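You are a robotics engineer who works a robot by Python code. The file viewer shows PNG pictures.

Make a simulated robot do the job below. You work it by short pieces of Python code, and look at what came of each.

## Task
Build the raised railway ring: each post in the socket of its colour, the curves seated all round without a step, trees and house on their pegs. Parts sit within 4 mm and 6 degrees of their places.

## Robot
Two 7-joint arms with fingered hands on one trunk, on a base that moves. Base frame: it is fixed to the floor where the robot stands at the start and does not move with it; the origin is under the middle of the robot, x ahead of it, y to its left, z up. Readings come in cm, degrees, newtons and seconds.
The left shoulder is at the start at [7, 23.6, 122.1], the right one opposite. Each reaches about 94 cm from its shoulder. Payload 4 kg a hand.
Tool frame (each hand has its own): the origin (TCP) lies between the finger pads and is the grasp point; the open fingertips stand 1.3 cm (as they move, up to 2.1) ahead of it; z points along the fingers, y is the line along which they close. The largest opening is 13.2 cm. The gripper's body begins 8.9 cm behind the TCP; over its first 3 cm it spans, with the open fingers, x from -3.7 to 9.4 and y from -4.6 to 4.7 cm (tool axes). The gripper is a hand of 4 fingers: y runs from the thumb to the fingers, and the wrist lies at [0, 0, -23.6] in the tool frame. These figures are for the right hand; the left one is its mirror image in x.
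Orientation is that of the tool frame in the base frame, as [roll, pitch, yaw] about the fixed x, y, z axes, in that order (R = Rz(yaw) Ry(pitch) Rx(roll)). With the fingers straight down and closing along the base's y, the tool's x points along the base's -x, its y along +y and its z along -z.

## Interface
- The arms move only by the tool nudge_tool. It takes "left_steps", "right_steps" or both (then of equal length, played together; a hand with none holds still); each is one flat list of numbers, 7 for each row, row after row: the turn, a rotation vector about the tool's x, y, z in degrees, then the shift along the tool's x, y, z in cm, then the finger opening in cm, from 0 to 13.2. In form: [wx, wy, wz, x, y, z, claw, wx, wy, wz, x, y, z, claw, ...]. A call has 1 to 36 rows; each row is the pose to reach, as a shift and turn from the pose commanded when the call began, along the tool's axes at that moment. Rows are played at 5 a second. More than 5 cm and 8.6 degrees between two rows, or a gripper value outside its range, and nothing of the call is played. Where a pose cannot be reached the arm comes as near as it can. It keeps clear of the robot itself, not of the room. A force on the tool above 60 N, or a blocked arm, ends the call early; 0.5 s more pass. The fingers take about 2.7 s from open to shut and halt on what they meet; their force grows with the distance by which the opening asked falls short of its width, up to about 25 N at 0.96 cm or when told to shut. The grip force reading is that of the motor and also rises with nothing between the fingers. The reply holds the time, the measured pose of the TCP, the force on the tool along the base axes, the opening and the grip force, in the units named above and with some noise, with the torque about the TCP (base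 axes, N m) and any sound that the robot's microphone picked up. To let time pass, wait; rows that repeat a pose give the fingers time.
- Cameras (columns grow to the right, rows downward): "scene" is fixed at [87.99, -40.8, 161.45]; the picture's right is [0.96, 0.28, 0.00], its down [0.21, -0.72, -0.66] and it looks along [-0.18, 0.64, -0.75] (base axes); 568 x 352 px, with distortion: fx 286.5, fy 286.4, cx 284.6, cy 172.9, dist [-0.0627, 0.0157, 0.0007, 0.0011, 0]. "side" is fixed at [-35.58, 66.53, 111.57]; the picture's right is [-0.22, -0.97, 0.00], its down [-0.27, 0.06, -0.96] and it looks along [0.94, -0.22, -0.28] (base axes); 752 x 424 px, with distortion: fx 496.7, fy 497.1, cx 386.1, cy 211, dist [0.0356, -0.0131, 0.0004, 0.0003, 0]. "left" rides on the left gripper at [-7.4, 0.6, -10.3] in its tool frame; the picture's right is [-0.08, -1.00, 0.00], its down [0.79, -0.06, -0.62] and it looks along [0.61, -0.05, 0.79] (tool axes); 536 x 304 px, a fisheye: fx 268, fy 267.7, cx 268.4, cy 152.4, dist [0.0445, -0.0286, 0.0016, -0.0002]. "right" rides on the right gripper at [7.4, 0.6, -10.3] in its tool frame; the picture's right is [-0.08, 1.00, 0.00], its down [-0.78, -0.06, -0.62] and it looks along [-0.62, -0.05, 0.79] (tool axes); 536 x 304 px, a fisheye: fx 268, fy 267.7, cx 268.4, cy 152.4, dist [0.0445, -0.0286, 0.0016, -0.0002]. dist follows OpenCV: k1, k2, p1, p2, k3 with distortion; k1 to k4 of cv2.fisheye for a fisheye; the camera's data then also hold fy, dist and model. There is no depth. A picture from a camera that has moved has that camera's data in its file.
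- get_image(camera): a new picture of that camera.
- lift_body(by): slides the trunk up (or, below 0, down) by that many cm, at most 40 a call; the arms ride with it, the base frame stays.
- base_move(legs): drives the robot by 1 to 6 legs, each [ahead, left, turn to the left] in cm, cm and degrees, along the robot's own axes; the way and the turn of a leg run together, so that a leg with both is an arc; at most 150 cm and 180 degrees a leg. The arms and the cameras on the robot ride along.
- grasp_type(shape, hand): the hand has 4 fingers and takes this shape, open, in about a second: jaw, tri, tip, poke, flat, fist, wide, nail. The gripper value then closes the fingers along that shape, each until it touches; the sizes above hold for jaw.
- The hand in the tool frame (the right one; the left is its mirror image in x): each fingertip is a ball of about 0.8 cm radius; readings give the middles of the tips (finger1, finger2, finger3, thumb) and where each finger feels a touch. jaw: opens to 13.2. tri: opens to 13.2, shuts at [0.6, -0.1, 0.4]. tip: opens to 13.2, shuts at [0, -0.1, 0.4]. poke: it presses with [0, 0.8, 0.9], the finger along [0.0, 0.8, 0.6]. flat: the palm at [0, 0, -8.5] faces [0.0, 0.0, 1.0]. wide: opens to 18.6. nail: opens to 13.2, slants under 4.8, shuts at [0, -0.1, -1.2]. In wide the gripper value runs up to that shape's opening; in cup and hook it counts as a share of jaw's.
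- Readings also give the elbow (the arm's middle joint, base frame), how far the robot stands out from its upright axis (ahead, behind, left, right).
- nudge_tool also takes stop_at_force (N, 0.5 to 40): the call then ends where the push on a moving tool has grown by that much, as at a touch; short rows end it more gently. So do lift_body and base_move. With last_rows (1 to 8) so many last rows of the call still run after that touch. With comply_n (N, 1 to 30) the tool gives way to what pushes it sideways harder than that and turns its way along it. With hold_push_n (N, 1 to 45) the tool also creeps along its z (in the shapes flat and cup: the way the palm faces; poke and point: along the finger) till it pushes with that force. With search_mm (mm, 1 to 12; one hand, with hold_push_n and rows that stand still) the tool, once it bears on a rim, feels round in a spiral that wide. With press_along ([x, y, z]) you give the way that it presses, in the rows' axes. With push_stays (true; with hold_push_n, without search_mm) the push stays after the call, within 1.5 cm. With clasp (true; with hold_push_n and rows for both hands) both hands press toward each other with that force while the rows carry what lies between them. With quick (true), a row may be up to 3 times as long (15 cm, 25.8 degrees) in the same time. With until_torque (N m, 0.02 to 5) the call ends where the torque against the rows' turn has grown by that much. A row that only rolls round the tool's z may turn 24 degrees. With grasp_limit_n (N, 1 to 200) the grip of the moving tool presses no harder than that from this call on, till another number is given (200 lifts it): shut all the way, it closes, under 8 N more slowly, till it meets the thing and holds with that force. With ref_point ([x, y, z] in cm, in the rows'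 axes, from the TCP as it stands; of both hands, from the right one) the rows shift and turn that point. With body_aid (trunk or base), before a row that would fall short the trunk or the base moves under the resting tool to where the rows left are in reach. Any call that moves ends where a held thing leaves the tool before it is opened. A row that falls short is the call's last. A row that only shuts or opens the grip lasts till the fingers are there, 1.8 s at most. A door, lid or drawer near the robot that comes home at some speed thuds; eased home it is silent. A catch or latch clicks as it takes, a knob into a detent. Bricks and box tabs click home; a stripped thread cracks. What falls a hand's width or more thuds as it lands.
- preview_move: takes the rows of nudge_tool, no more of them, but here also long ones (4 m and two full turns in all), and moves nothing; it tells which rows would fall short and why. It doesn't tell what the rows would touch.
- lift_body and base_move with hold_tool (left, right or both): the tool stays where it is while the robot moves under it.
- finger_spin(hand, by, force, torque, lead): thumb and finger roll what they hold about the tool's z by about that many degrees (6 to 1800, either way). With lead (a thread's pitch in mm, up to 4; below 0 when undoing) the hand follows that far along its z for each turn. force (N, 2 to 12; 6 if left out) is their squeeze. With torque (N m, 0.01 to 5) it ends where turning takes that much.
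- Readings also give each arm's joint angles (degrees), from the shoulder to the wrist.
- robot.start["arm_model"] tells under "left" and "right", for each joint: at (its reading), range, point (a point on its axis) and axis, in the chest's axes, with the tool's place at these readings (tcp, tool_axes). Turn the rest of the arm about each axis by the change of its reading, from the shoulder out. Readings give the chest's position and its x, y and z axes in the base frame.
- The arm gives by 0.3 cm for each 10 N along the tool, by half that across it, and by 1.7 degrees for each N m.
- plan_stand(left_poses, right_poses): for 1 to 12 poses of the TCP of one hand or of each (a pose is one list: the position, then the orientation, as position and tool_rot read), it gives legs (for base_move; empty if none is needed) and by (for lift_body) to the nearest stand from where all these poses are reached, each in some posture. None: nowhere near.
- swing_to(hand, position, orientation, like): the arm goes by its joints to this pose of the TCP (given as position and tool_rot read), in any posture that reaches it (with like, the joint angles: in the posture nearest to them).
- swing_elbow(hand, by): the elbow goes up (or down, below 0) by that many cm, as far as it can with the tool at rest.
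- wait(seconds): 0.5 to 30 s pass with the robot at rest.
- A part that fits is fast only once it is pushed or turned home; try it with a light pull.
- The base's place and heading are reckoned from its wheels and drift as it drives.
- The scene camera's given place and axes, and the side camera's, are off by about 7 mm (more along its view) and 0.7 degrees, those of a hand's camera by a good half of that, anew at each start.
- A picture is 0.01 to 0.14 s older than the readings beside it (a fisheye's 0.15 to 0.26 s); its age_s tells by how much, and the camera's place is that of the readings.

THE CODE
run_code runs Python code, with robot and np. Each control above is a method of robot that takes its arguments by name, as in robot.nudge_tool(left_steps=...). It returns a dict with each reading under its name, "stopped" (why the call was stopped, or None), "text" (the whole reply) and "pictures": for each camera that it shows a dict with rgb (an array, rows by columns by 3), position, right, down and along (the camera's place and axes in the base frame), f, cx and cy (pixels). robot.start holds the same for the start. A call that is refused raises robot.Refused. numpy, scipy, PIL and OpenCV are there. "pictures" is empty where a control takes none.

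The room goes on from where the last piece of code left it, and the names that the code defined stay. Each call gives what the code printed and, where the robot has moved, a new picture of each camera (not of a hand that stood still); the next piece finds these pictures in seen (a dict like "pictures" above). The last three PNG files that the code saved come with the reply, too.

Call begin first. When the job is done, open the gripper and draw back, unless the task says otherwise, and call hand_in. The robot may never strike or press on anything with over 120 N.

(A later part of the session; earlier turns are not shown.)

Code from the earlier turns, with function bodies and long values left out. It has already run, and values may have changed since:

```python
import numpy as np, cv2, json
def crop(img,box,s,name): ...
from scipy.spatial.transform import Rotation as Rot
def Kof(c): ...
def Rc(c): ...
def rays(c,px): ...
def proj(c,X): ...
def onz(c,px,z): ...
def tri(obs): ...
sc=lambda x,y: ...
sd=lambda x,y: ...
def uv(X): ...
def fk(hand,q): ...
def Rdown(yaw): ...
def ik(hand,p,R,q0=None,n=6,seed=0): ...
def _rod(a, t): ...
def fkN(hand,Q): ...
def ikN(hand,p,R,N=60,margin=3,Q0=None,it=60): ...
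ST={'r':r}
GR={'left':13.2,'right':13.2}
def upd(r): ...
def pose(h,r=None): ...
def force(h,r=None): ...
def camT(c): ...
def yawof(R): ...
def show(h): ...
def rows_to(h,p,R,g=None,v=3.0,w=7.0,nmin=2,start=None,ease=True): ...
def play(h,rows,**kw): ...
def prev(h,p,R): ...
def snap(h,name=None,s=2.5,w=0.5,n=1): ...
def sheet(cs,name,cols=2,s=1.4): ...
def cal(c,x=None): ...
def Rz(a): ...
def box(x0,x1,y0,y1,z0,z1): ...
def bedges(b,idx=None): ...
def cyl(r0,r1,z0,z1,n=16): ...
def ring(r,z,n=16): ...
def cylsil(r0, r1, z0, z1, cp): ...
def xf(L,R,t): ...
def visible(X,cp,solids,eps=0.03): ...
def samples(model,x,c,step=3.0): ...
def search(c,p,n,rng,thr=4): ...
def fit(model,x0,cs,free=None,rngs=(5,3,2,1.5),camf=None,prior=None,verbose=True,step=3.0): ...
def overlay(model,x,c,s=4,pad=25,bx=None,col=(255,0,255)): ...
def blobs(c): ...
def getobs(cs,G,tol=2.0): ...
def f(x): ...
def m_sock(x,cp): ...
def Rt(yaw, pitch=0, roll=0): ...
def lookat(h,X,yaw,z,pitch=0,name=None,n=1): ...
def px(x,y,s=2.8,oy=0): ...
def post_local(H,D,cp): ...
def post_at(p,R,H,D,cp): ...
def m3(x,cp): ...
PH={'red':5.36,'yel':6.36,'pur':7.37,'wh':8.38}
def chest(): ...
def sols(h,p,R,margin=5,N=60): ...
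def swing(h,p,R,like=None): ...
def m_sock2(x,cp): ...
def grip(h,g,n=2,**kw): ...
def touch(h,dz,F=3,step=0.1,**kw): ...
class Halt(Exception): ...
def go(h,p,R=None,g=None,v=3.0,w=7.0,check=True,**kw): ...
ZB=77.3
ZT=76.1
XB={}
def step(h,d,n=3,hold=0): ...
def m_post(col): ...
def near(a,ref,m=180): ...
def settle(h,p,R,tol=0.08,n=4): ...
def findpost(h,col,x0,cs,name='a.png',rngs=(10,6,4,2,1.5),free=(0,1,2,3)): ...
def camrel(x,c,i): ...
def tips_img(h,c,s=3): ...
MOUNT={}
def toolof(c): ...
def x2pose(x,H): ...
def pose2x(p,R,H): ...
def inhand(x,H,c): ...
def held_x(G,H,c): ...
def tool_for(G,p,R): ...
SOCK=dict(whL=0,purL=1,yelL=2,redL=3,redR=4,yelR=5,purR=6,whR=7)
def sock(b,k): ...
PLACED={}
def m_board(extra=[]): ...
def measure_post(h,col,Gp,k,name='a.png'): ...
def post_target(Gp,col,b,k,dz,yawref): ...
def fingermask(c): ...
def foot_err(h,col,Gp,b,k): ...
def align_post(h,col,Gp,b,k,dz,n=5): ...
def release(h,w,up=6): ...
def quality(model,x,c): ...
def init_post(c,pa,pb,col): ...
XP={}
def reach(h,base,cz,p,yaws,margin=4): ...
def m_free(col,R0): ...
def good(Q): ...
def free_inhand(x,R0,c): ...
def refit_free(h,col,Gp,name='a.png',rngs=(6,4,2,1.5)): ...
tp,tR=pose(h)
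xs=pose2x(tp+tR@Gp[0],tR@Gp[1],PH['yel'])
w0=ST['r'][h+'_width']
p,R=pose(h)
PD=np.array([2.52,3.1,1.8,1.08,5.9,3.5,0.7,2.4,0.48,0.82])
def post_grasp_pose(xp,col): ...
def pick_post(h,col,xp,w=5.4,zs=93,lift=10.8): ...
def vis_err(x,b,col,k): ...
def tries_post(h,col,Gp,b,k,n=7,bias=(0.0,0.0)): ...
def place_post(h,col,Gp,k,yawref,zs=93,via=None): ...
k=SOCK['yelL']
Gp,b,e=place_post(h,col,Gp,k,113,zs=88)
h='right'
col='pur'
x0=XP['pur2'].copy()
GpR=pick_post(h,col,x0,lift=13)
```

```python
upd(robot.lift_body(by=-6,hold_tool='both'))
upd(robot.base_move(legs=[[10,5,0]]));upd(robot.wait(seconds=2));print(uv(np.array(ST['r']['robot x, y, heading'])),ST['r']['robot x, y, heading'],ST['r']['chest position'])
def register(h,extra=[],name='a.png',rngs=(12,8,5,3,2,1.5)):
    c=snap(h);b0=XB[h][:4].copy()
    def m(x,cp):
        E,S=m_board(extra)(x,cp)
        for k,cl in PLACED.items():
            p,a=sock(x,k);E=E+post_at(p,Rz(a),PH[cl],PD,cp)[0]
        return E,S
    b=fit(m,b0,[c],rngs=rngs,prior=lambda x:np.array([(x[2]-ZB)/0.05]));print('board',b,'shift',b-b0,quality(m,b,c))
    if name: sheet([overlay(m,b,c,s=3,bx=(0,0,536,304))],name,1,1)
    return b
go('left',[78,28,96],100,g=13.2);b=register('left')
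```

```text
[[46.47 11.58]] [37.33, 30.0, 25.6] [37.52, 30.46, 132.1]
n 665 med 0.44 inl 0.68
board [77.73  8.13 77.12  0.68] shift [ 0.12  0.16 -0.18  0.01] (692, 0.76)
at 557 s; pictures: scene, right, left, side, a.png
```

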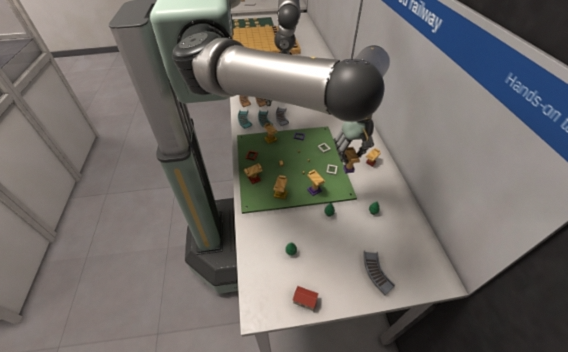

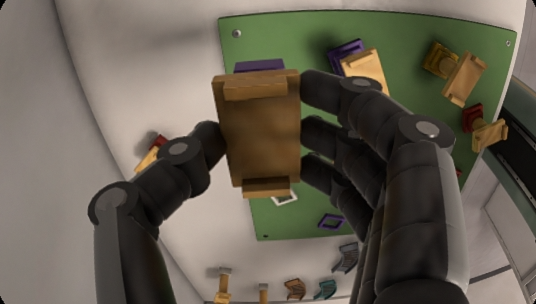

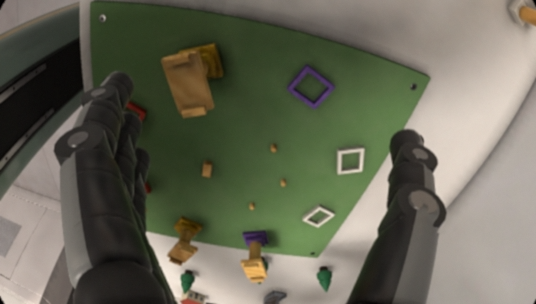

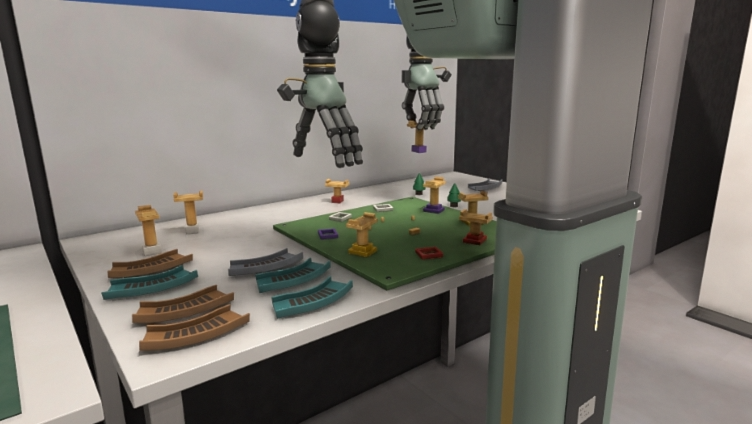

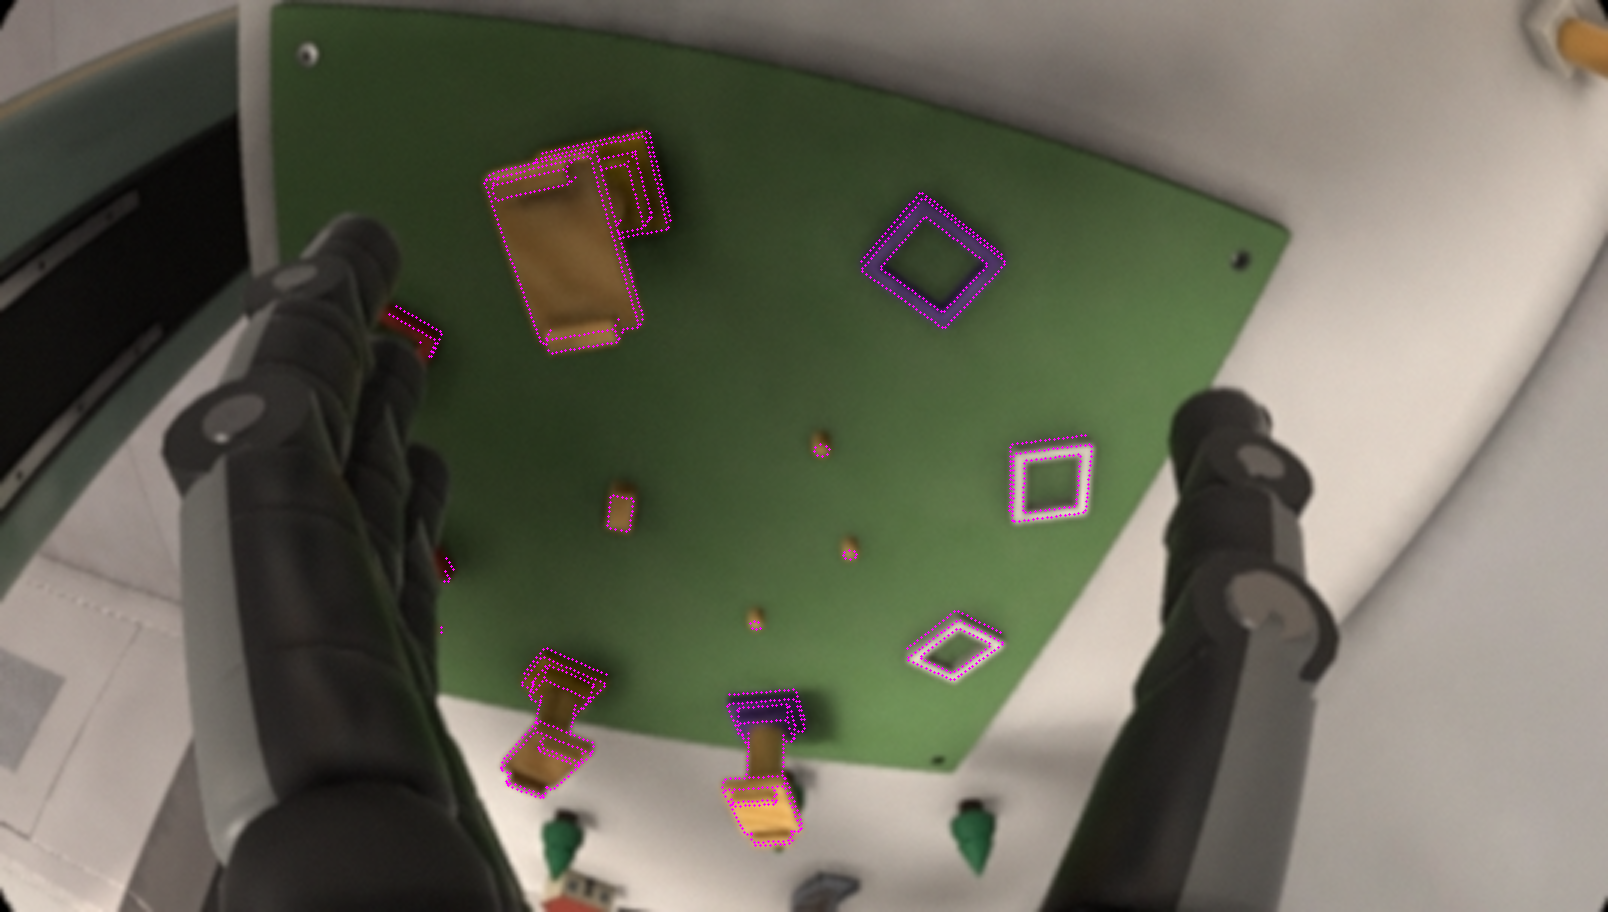

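```python
for hh in XB: XB[hh][:2]+=[0.15,0.12]
def tobias(h,b,k,m=0.11):
    s,a=sock(b,k);p,R=pose(h);d=Rz(-a)@(R@MOUNT[h][0]);return np.array([m*np.sign(d[0]),0])
def place_post(h,col,Gp,k,yawref,zs=93,via=None):
    if via is not None: go(h,*via)
    p,R=post_target(Gp,col,XB[h],k,1.8,yawref)
    go(h,[p[0],p[1],max(zs,pose(h)[0][2]-1)],R);go(h,p+[0,0,1.5],R,v=2.5);go(h,p,R,v=1)
    x,b,Gp,c=measure_post(h,col,Gp,k,None);bi=tobias(h,b,k);db=np.r_[(Rz(sock(b,k)[1])@np.r_[bi,0])[:2],0,0]
    align_post(h,col,Gp,b+db,k,1.5,n=2)
    x,b,Gp,c=measure_post(h,col,Gp,k,'a.png')
    if np.abs(b-XB[h][:4])[:2].max()>0.6: raise Halt('board fit off')
    align_post(h,col,Gp,b+db,k,1.4,n=2)
    Gp,b,e=tries_post(h,col,Gp,b,k,bias=bi);show(h)
    return Gp,b,e
go('left',[94,58,100],170)
h='right';col='pur';k=SOCK['purL']
Gp,b,e=place_post(h,col,GpR,k,248,via=([86,8,96],170))
```

```text
n 233 med 0.25 inl 0.92
n 286 med 0.32 inl 0.87
board- [ 0.01  0.03 -0.07  0.02] | foot err rad,tan,z [0.2  0.18 1.66] yaw err -0.3 tilt [-0.    0.47]
aligned [ 0.09 -0.01  1.44]
n 241 med 0.34 inl 0.87
n 285 med 0.31 inl 0.85
board- [ 0.11  0.04 -0.17  0.01] | foot err rad,tan,z [0.25 0.01 1.49] yaw err 0.3 tilt [ 0.62 -0.21]
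aligned [0.11 0.15 1.41]
STOPPED: stopped in row 8 (right hand): the force on the tool changed by as much as was asked; the commanded pose now lies on the row's line, as far along as the tool got
n 241 med 0.32 inl 0.87
n 257 med 0.30 inl 0.83
board- [ 0.06  0.06 -0.07 -0.02] | foot err rad,tan,z [0.35 0.05 0.97] yaw err -0.4 tilt [-0.02 -0.01]
STOPPED: stopped in row 10 (right hand): the force on the tool changed by as much as was asked; the commanded pose now lies on the row's line, as far along as the tool got
n 231 med 0.36 inl 0.82
n 277 med 0.31 inl 0.85
board- [ 0.01  0.01 -0.   -0.01] | foot err rad,tan,z [0.05 0.12 0.9 ] yaw err -0.4 tilt [-0.38 -0.32]
STOPPED: stopped in row 20 (right hand): the force on the tool changed by as much as was asked; the commanded pose now lies on the row's line, as far along as the tool got
n 226 med 0.29 inl 0.88
n 265 med 0.28 inl 0.90
board- [-0.03  0.08 -0.12  0.12] | foot err rad,tan,z [ 0.06 -0.09  0.08] yaw err -0.2 tilt [-0.02 -0.95]
IN
right p [84.26 23.88 84.6 ] yaw -111.3 z [ 1.4 -0.6] w 3.2 gf 14.6 F [0.2 0.5 0.3] q [  89.  -13. -120.   90.  -61.   -2. -144.]
at 587 s; pictures: scene, right, left, side, a.png, b.png
```

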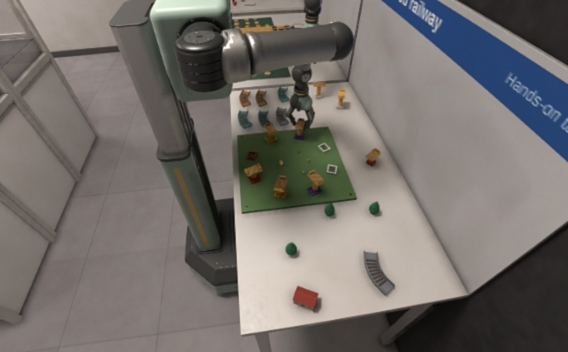

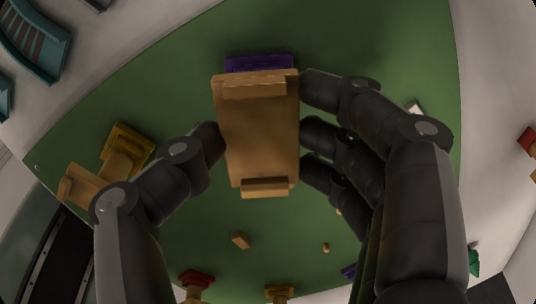

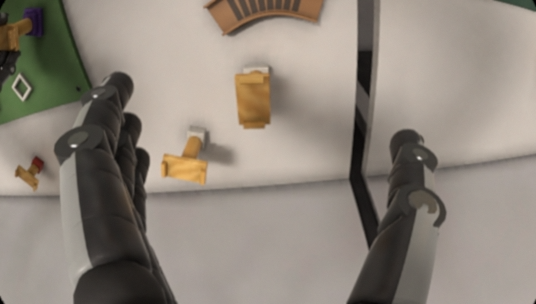

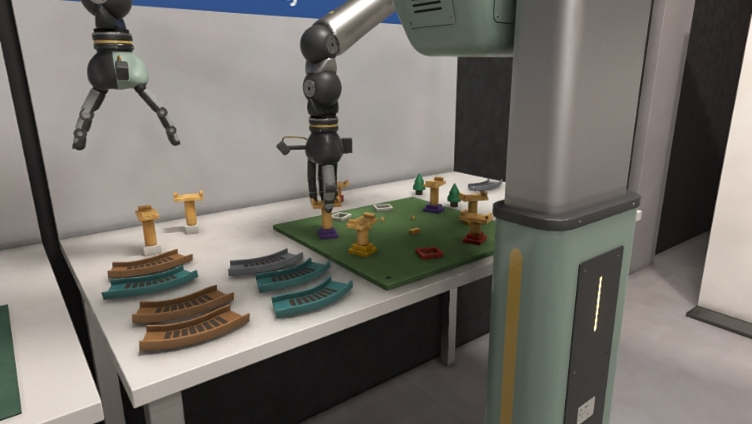

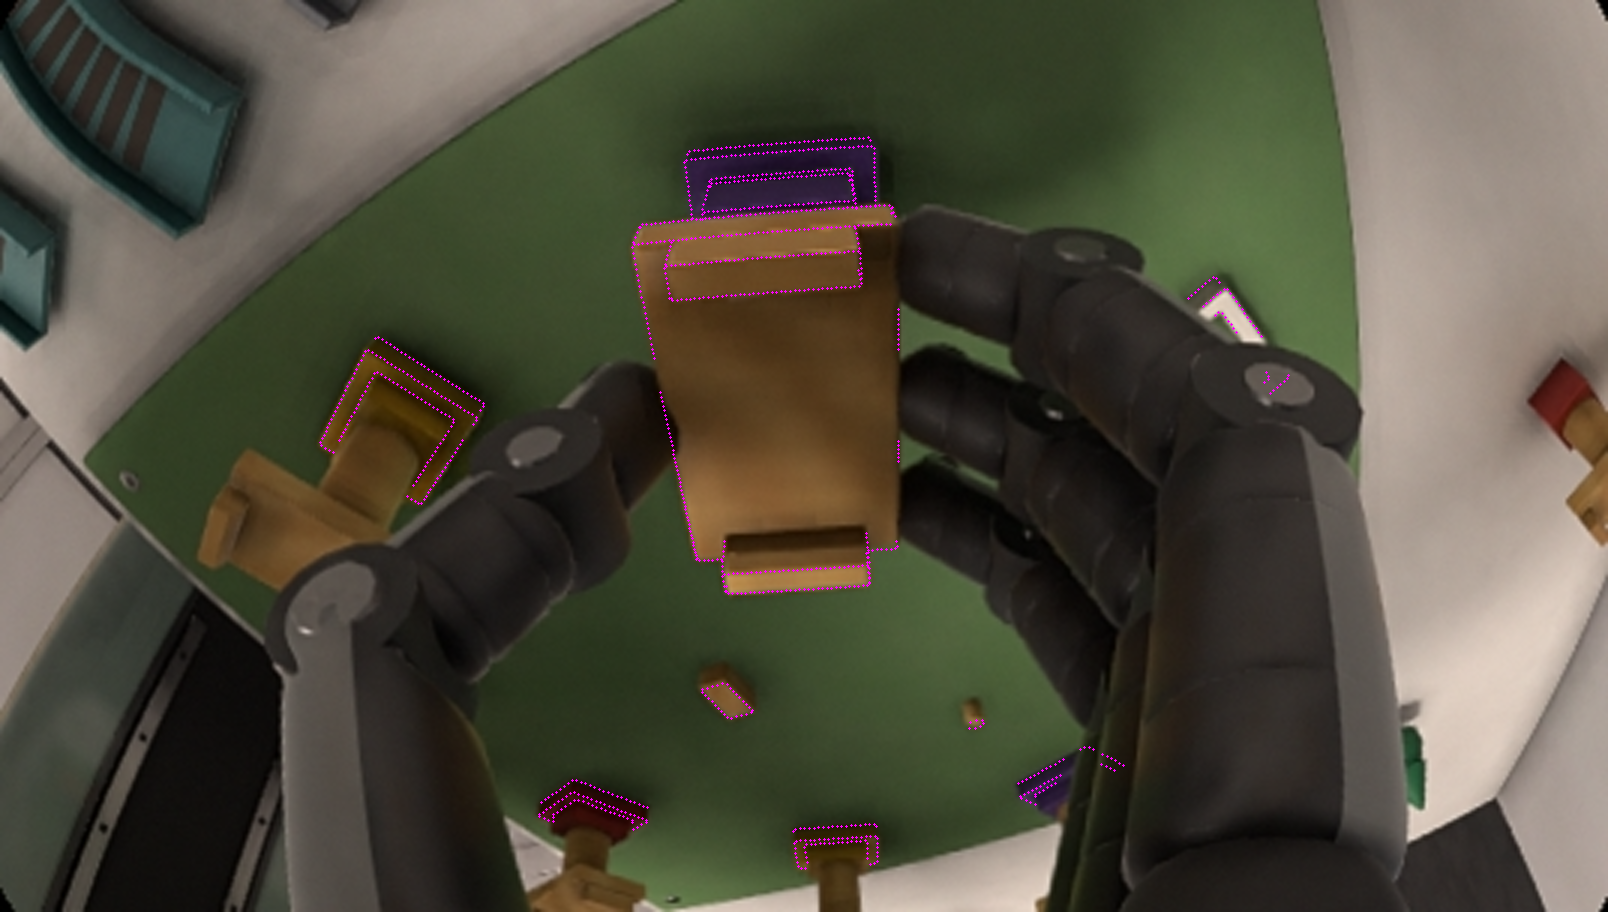

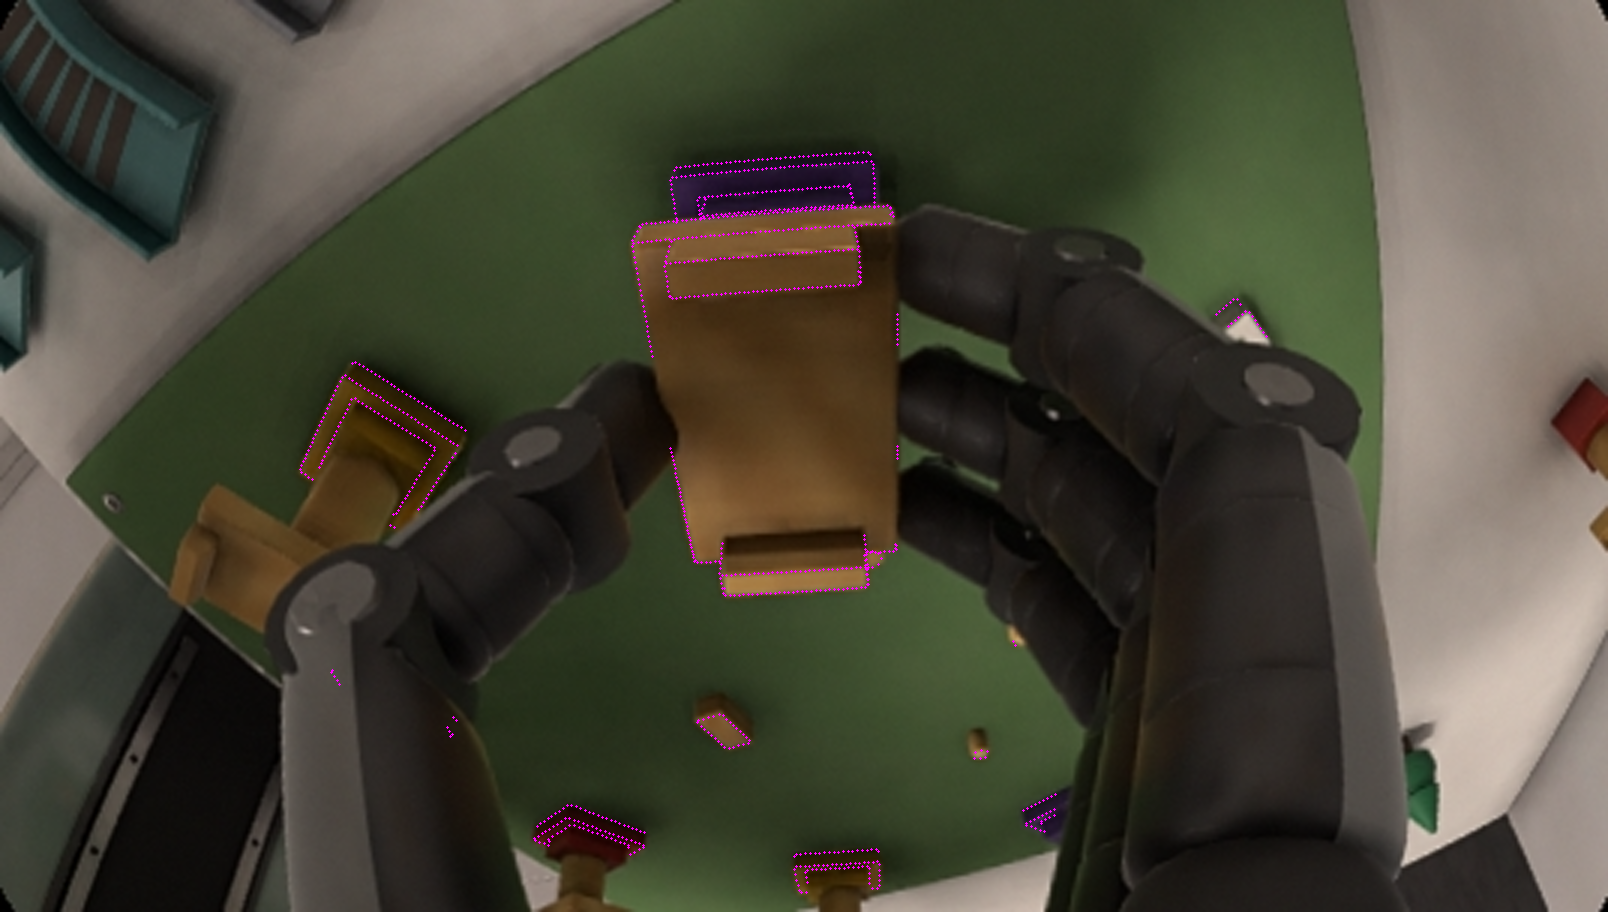

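```python
release(h,5.6,8);PLACED[k]=col;go(h,[86,6,97],170);go(h,[88,-26,98],90)
h='left';col='wh';x0=XP['wh1'].copy();x0[3]+=180;x0[2]=ZT;x0[:2]+=[0.1,0.1]
Gp=pick_post(h,col,x0,zs=95,lift=12)
k=SOCK['whR'];Gp,b,e=place_post(h,col,Gp,k,-22,zs=96,via=([94,26,97],80))
```

```text
n 179 med 0.23 inl 0.94
wh [ 99.51  55.65  76.02 175.17   0.     0.  ]
(200, 0.85)
n 227 med 0.22 inl 0.91
wh [ 99.5   55.74  76.04 175.24   0.     0.  ]
(267, 0.81)
left p [99.47 55.69 84.45] yaw 175.0 z [-0.1 -2.2] w 3.21 gf 15.1 F [-0.2 -1.   0.4] q [  87.   54. -119.   78.  -58.    6.   20.]
[[-2.29, 1.72, 0.54], [0.02, 1.69, 0.49], [2.29, 1.68, 0.52], [-0.09, -1.9, 0.32]]
n 218 med 0.25 inl 0.83
wh [ 99.57  55.7   76.06 175.65  -0.3    0.35]
in hand [0.17 0.01 0.06]
n 233 med 0.32 inl 0.91
n 310 med 0.41 inl 0.73
board- [ 0.05  0.05 -0.09  0.04] | foot err rad,tan,z [ 0.08 -0.08  1.68] yaw err -0.4 tilt [ 0.19 -0.71]
aligned [-0.14 -0.18  1.5 ]
n 235 med 0.33 inl 0.92
n 321 med 0.41 inl 0.73
board- [ 0.06  0.   -0.09  0.02] | foot err rad,tan,z [-0.09 -0.08  1.39] yaw err 0.0 tilt [-0.12  0.49]
aligned [ 0.22 -0.03  1.42]
STOPPED: stopped in row 9 (left hand): the force on the tool changed by as much as was asked; the commanded pose now lies on the row's line, as far along as the tool got
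n 238 med 0.31 inl 0.92
n 293 med 0.35 inl 0.77
board- [ 0.09 -0.   -0.03 -0.05] | foot err rad,tan,z [ 0.23 -0.08  0.92] yaw err -0.1 tilt [ 0.33 -0.56]
STOPPED: stopped in row 20 (left hand): the force on the tool changed by as much as was asked; the commanded pose now lies on the row's line, as far along as the tool got
n 237 med 0.37 inl 0.87
n 311 med 0.37 inl 0.79
board- [ 0.12  0.06 -0.04  0.01] | foot err rad,tan,z [0.11 0.1  0.08] yaw err -0.1 tilt [ 0.36 -0.21]
IN
left p [93.93  1.8  85.67] yaw -21.9 z [0.9 2.3] w 3.22 gf 15.8 F [-0.6 -1.  -0.1] q [  88.  -15. -122.   71.  -62.    7. -115.]
at 640 s; pictures: scene, right, left, side, a.png, b.png
```

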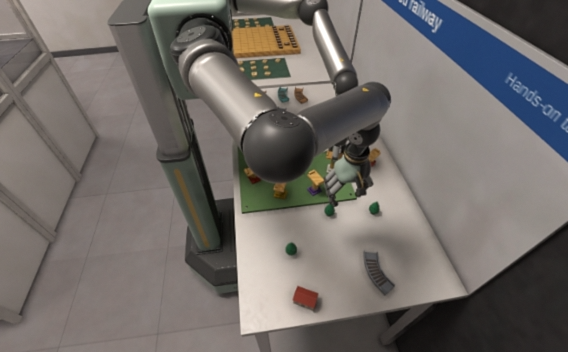

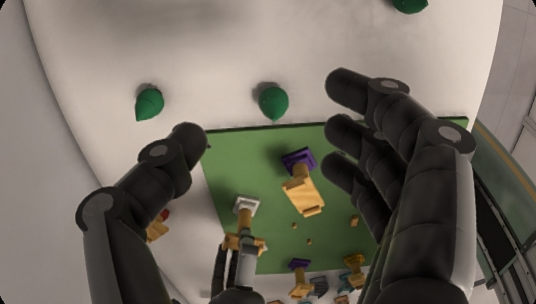

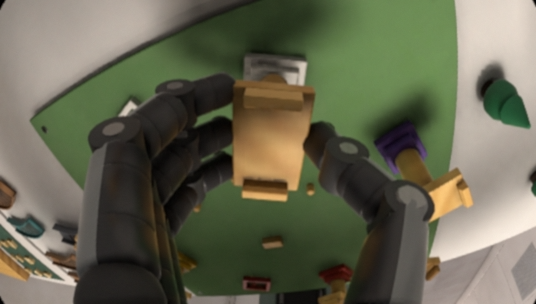

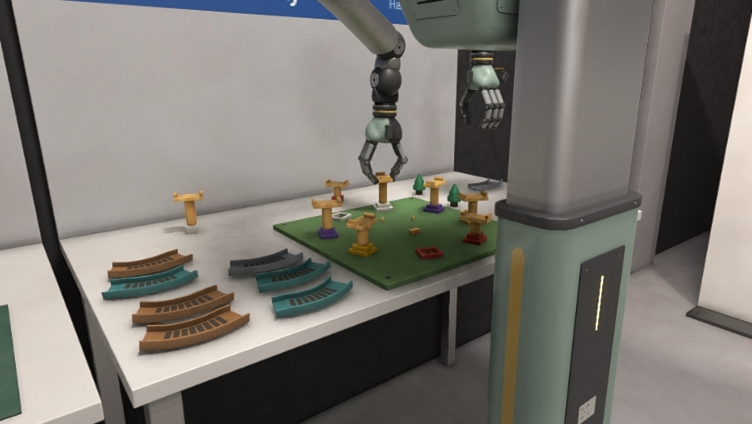

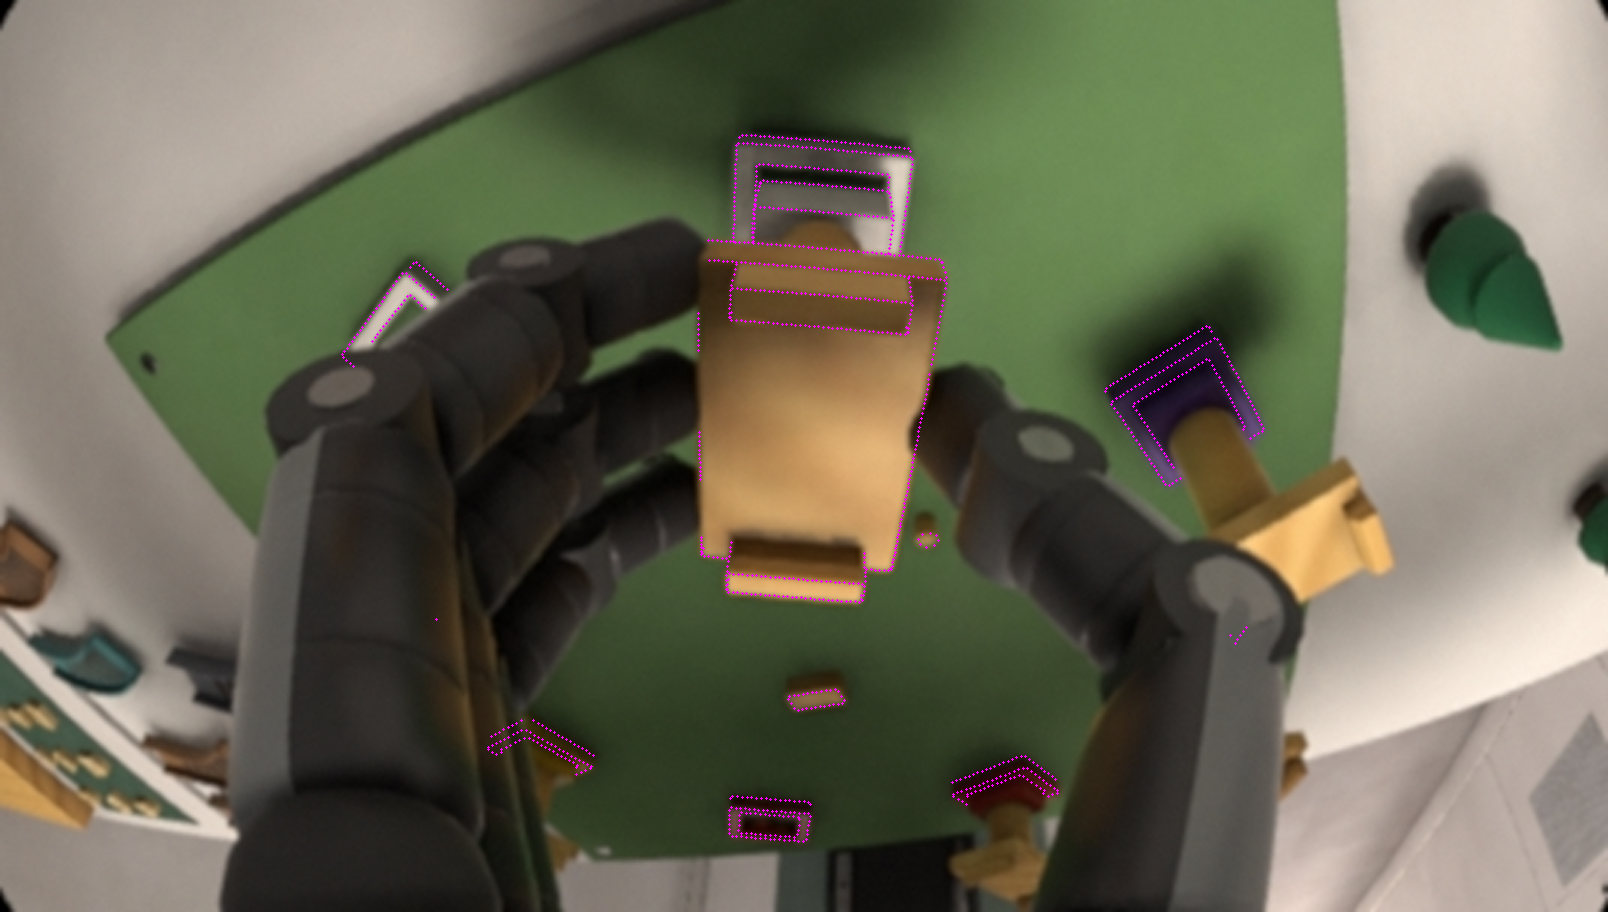

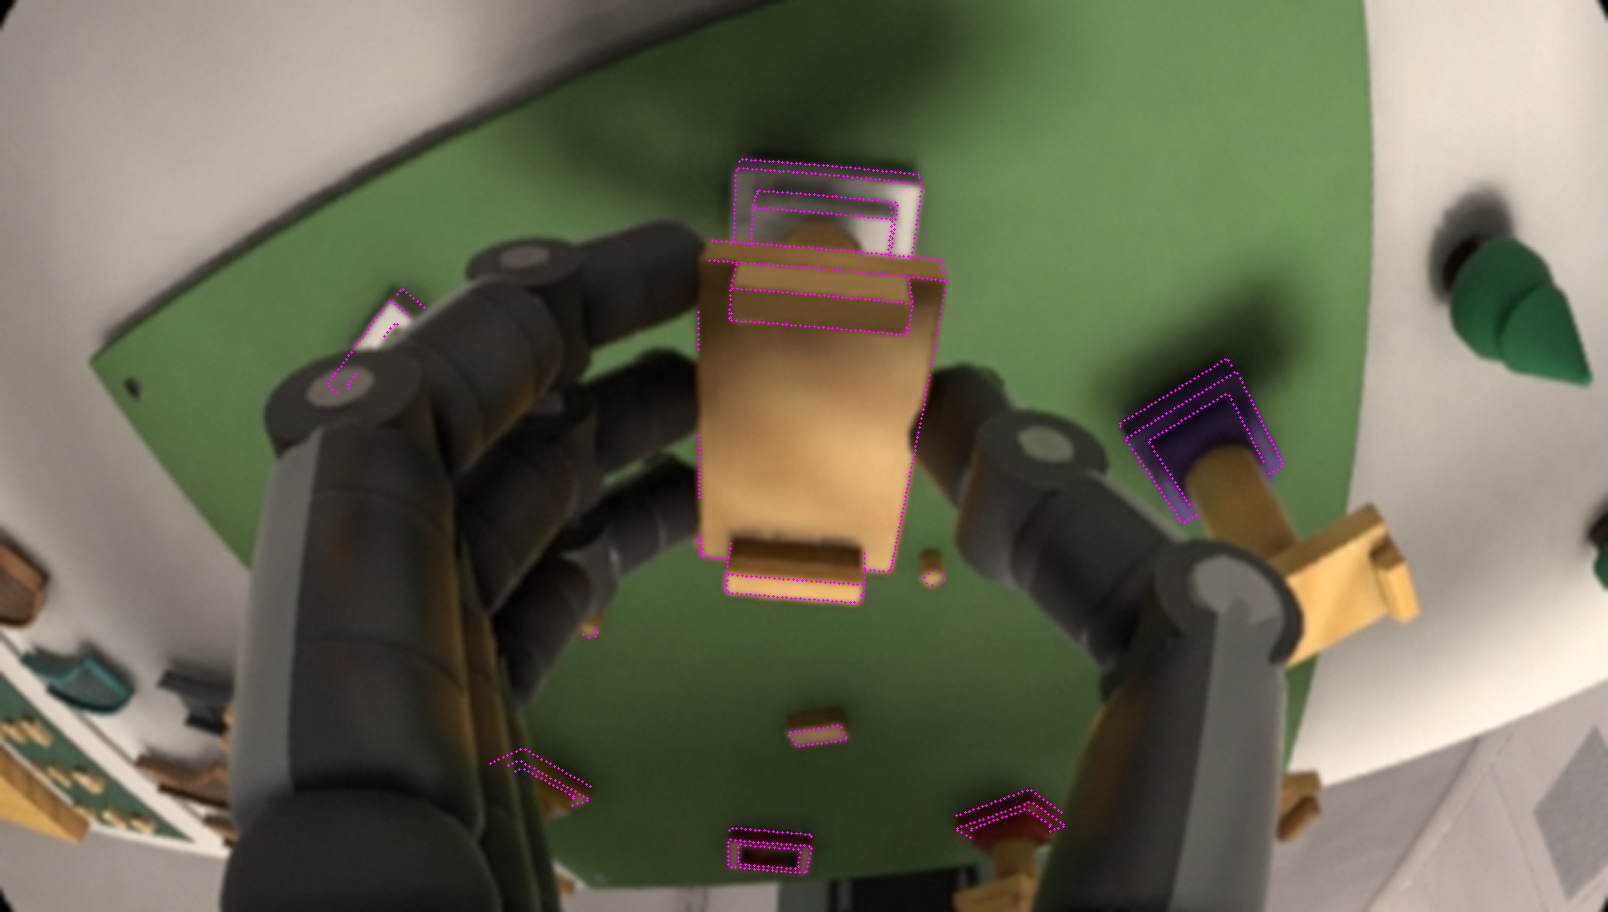

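```python
release(h,5.6,9);PLACED[k]=col;go(h,[96,24,96],50)
x0=XP['wh2'].copy();x0[2]=ZT;x0[:2]+=[0.0,0.2]
Gp=pick_post(h,col,x0,zs=95,lift=12)
k=SOCK['whL'];Gp,b,e=place_post(h,col,Gp,k,23,zs=96)
```

```text
n 176 med 0.24 inl 0.91
wh [108.84  45.14  76.02  70.73   0.     0.  ]
(200, 0.81)
n 240 med 0.24 inl 0.92
wh [108.54  45.05  75.98  70.93   0.     0.  ]
(267, 0.87)
left p [108.65  45.1   84.43] yaw 70.7 z [-2.4  1. ] w 3.12 gf 15.4 F [ 0.3 -0.  -0.2] q [  85.   28. -121.   55.  -62.   14.  -78.]
[[-2.29, 1.82, 0.5], [0.0, 1.86, 0.58], [2.26, 1.85, 0.56], [0.06, -1.66, 0.37]]
n 208 med 0.53 inl 0.69
wh [108.31  44.95  75.78  70.25  -2.78  -4.44]
in hand [0.19 0.17 0.13]
n 219 med 0.34 inl 0.69
n 320 med 0.39 inl 0.79
board- [ 0.15  0.08 -0.01  0.03] | foot err rad,tan,z [-0.38  0.05  1.89] yaw err -0.2 tilt [1.17 1.39]
aligned [ 0.04 -0.01  1.7 ]
n 199 med 0.39 inl 0.69
n 313 med 0.41 inl 0.81
board- [-0.05  0.14 -0.03  0.06] | foot err rad,tan,z [ 0.26 -0.1   1.71] yaw err -0.3 tilt [0.06 0.05]
aligned [-0.08 -0.08  1.39]
n 201 med 0.42 inl 0.70
n 323 med 0.40 inl 0.76
board- [ 0.11  0.12 -0.03  0.01] | foot err rad,tan,z [ 0.05 -0.04 -0.13] yaw err -0.0 tilt [-0.09 -0.96]
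part way
STOPPED: stopped in row 3 (left hand): the force on the tool changed by as much as was asked; the commanded pose now lies on the row's line, as far along as the tool got
n 195 med 0.38 inl 0.70
n 317 med 0.40 inl 0.78
board- [ 0.11  0.12 -0.02 -0.01] | foot err rad,tan,z [ 0.07 -0.04 -0.12] yaw err -0.0 tilt [-0.3  -1.04]
IN
left p [93.42 14.75 85.53] yaw 24.0 z [-4.1  2.5] w 3.17 gf 14.9 F [ 0.2 -0.1  1.2] q [  90.    5. -121.   88.  -62.    5.  -74.]
at 679 s; pictures: scene, left, side, a.png, b.png
```

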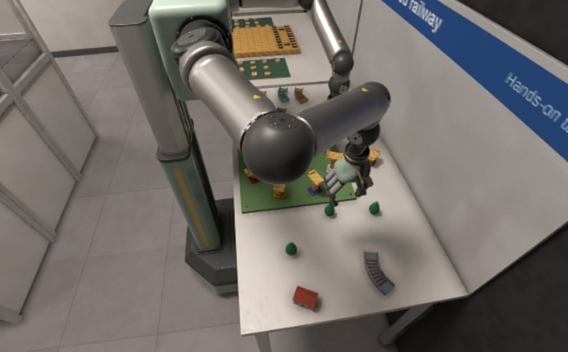

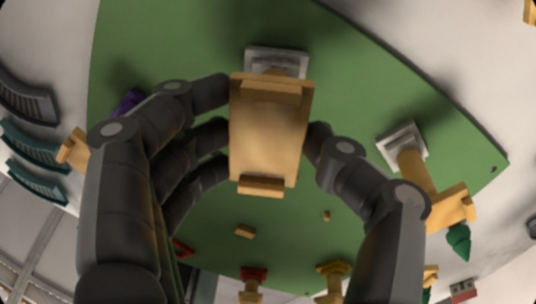

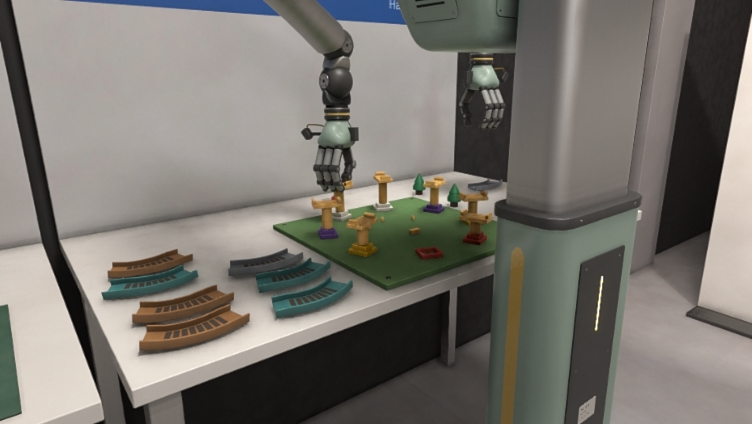

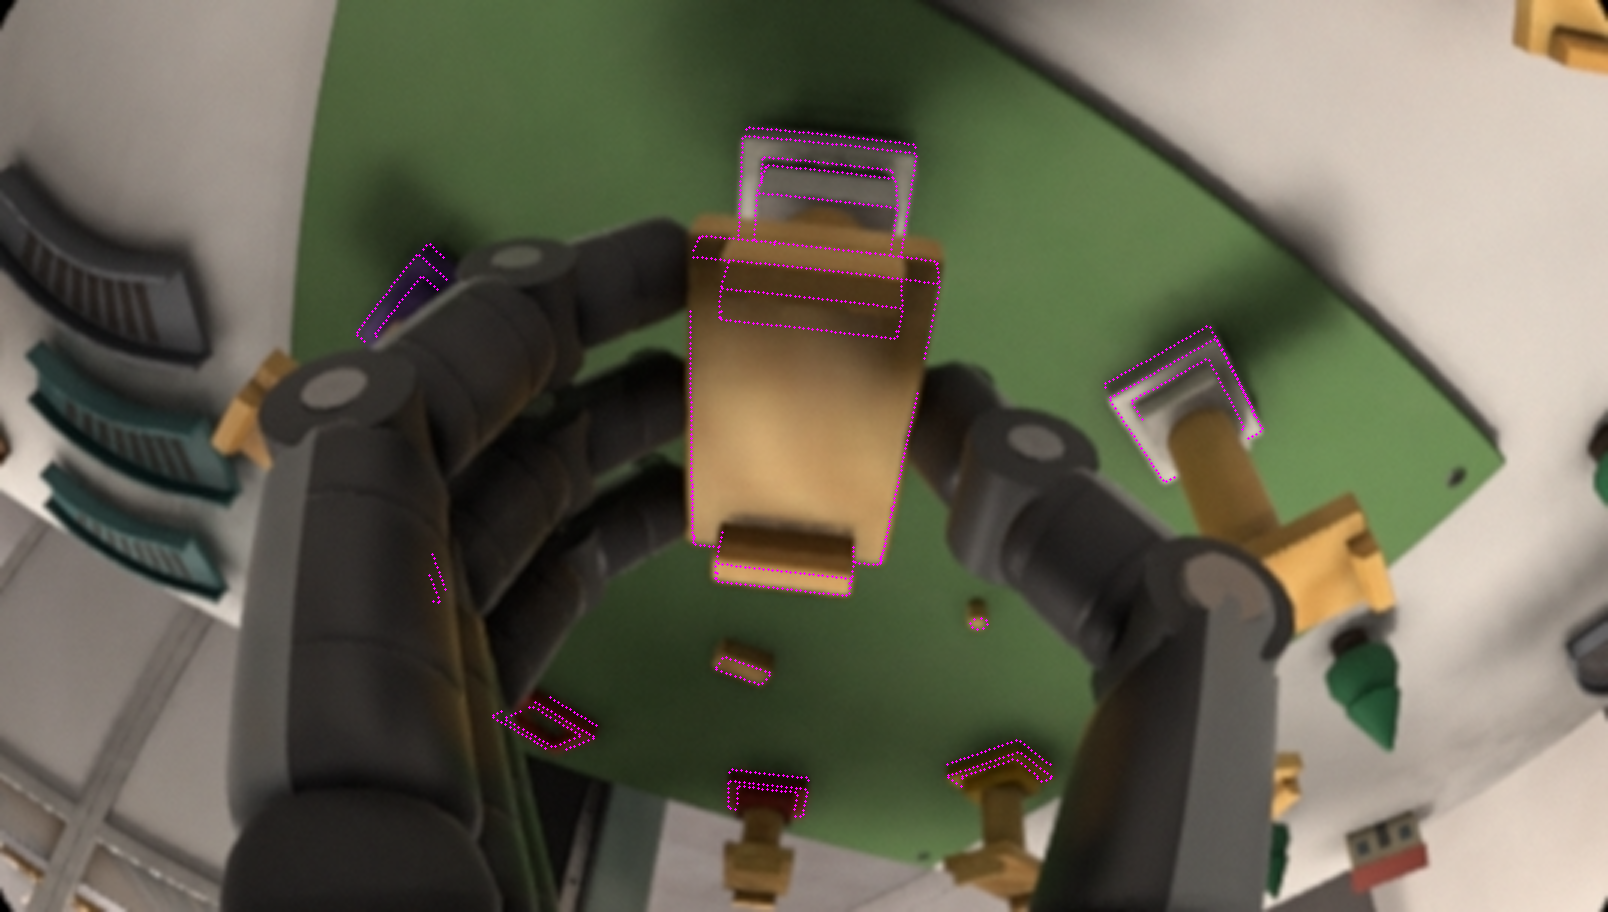

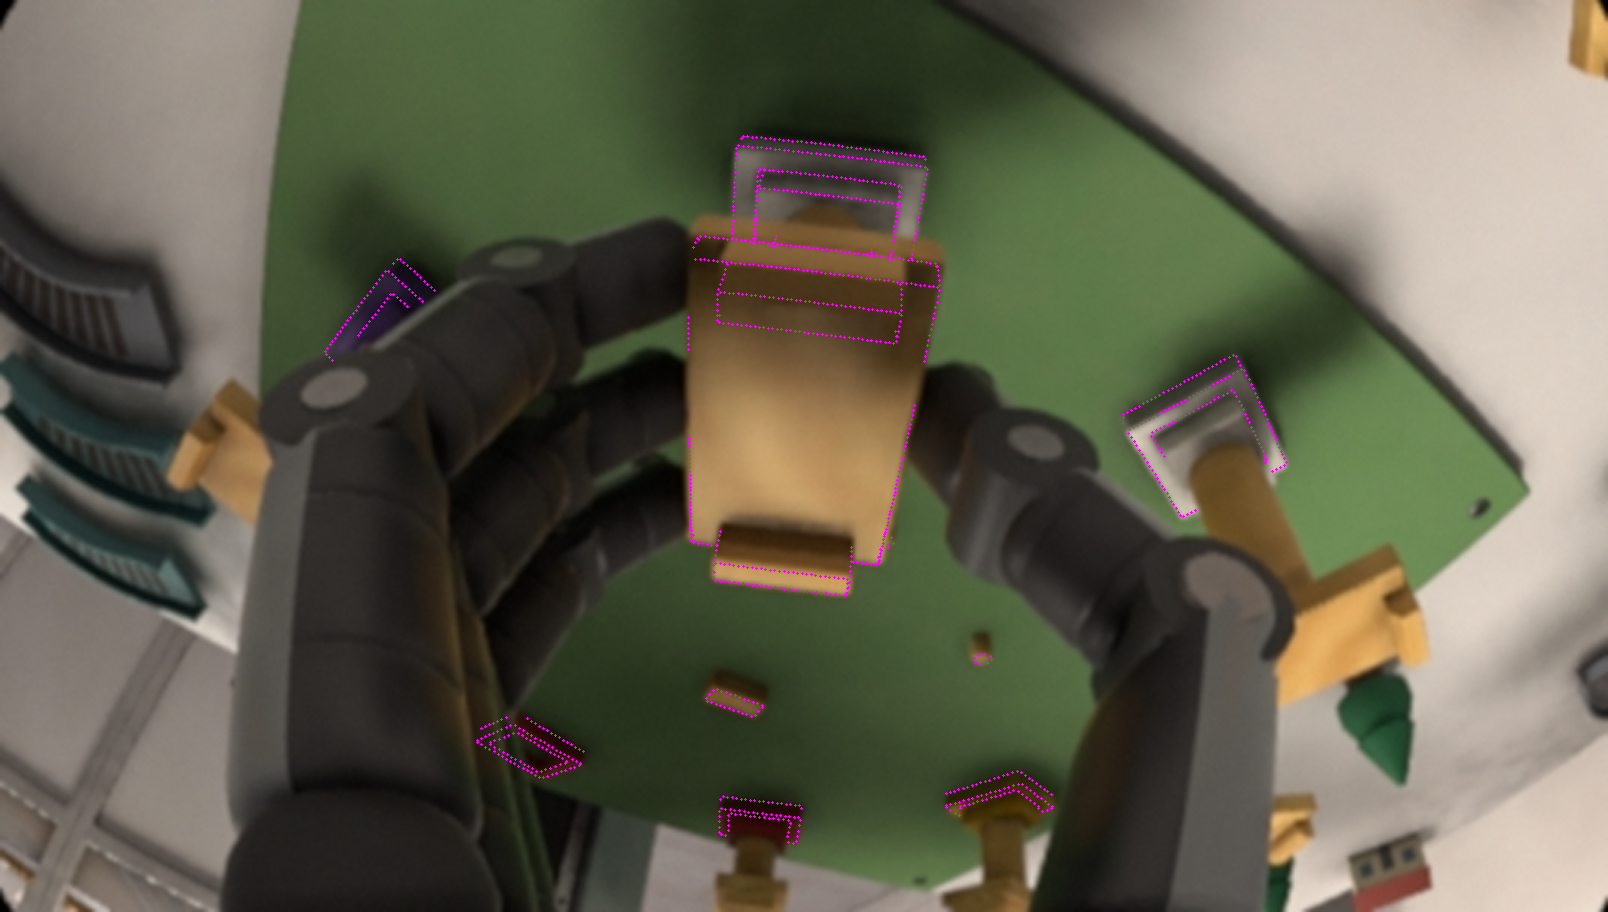

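```python
def robust_post(col,x0,c,starts=((0,0),(0.4,0),(-0.4,0),(0,0.2),(0,-0.2))):
    best=None
    for dx,dz in starts:
        y=x0.copy();y[:2]+=(Rz(x0[3])@[dx,0,0])[:2];y[5]+=np.degrees(dx/PH[col]);y[2]+=dz
        x=fit(m_post(col),y,[c],rngs=(3,2,1.5),verbose=False,prior=lambda x:np.array([(x[2]-x0[2])/0.25]));q=quality(m_post(col),x,c)
        if best is None or q[1]>best[0]: best=(q[1],x)
    return best
c=snap(h);q,x=robust_post(col,held_x(Gp,PH[col],c),c);print(q,x,vis_err(x,b,col,k));Gp=inhand(x,PH[col],c)
sheet([overlay(m_post(col),x,c)],'a.png',1,1)
```

```text
0.87 [93.78 14.95 77.33 23.37  0.08  2.09] (array([ 0.01, -0.04,  0.06]), np.float64(23.157649544849285))
at 680 s; pictures: scene, side, a.png
```

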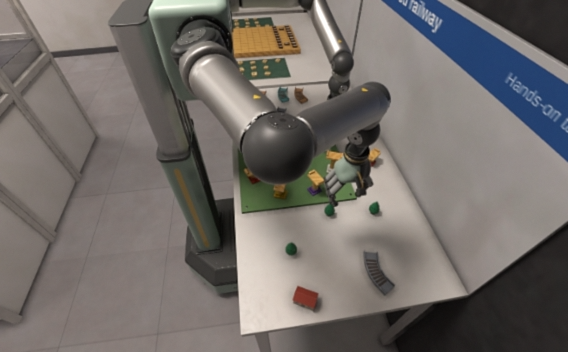

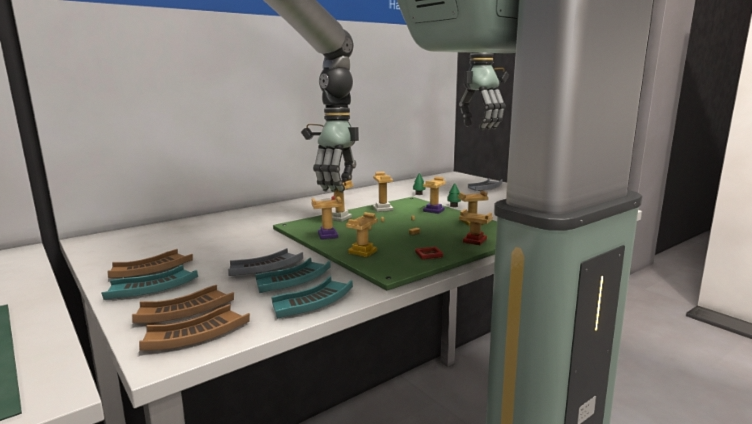

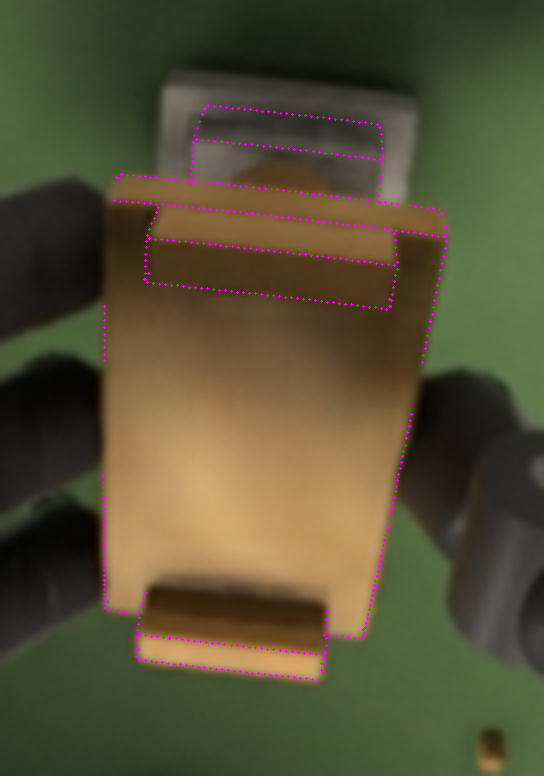

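```python
release(h,5.6,9);PLACED[k]=col;go(h,[90,42,98],120)
upd(robot.lift_body(by=-3,hold_tool='both'))
_fp=findpost
def measure_post(h,col,Gp,k,name='a.png'):
    c=snap(h);H=PH[col];x0=held_x(Gp,H,c)
    x=fit(m_post(col),x0,[c],rngs=(4,2,1.5),prior=lambda x:np.array([(x[2]-x0[2])/0.1]),verbose=False);q=quality(m_post(col),x,c)[1]
    if q<0.76:
        q2,x2=robust_post(col,x0,c)
        if q2>q+0.04: q,x=q2,x2
    S=m_post(col)(x,c['position'])[1];b0=XB[h][:4]
    b=fit(m_board(S),b0,[c],rngs=(3,2,1.5),prior=lambda x:(x-b0)/np.array([.3,.3,.1,.15]),verbose=False)
    e,a=vis_err(x,b,col,k)
    print('q',q,'board-',b-b0,'| foot err rad,tan,z',e,'yaw err %.1f'%(near(x[3],a)-a),'tilt',x[4:6])
    if name: sheet([overlay(lambda _,cp:tuple(i+j for i,j in zip(m_post(col)(x,cp),m_board()(b,cp))),x,c,s=3,bx=(0,0,536,304))],name,1,1)
    return x,b,inhand(x,H,c),c
h='right';col='red';x0=XP['red1'].copy();x0[2]=ZT;x0[:2]+=[0.15,0.12]
go(h,[102,-10,95],50)
Gp=pick_post(h,col,x0,zs=92,lift=12)
go(h,[103,0,96],30);go(h,[88,0,97],0)
```

```text
n 175 med 0.22 inl 0.95
red [111.05   4.7   76.2   38.59   0.     0.  ]
(178, 0.93)
n 250 med 0.21 inl 0.88
red [111.21   4.72  76.07  38.96   0.     0.  ]
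(259, 0.9)
right p [111.14   4.7   81.73] yaw 38.9 z [-1.4  1.9] w 3.21 gf 14.7 F [ 0.9 -0.1  0.4] q [  82.    2. -118.   43.  -64.   17.    9.]
[[2.28, 1.85, 0.45], [0.03, 1.77, 0.41], [-2.32, 1.75, 0.54], [0.08, -1.76, 0.4]]
n 239 med 0.28 inl 0.86
red [111.04   4.84  76.04  38.75  -2.61  -0.82]
in hand [0.03 0.05 0.24]
at 714 s; pictures: scene, right, left, side, a.png, b.png
```

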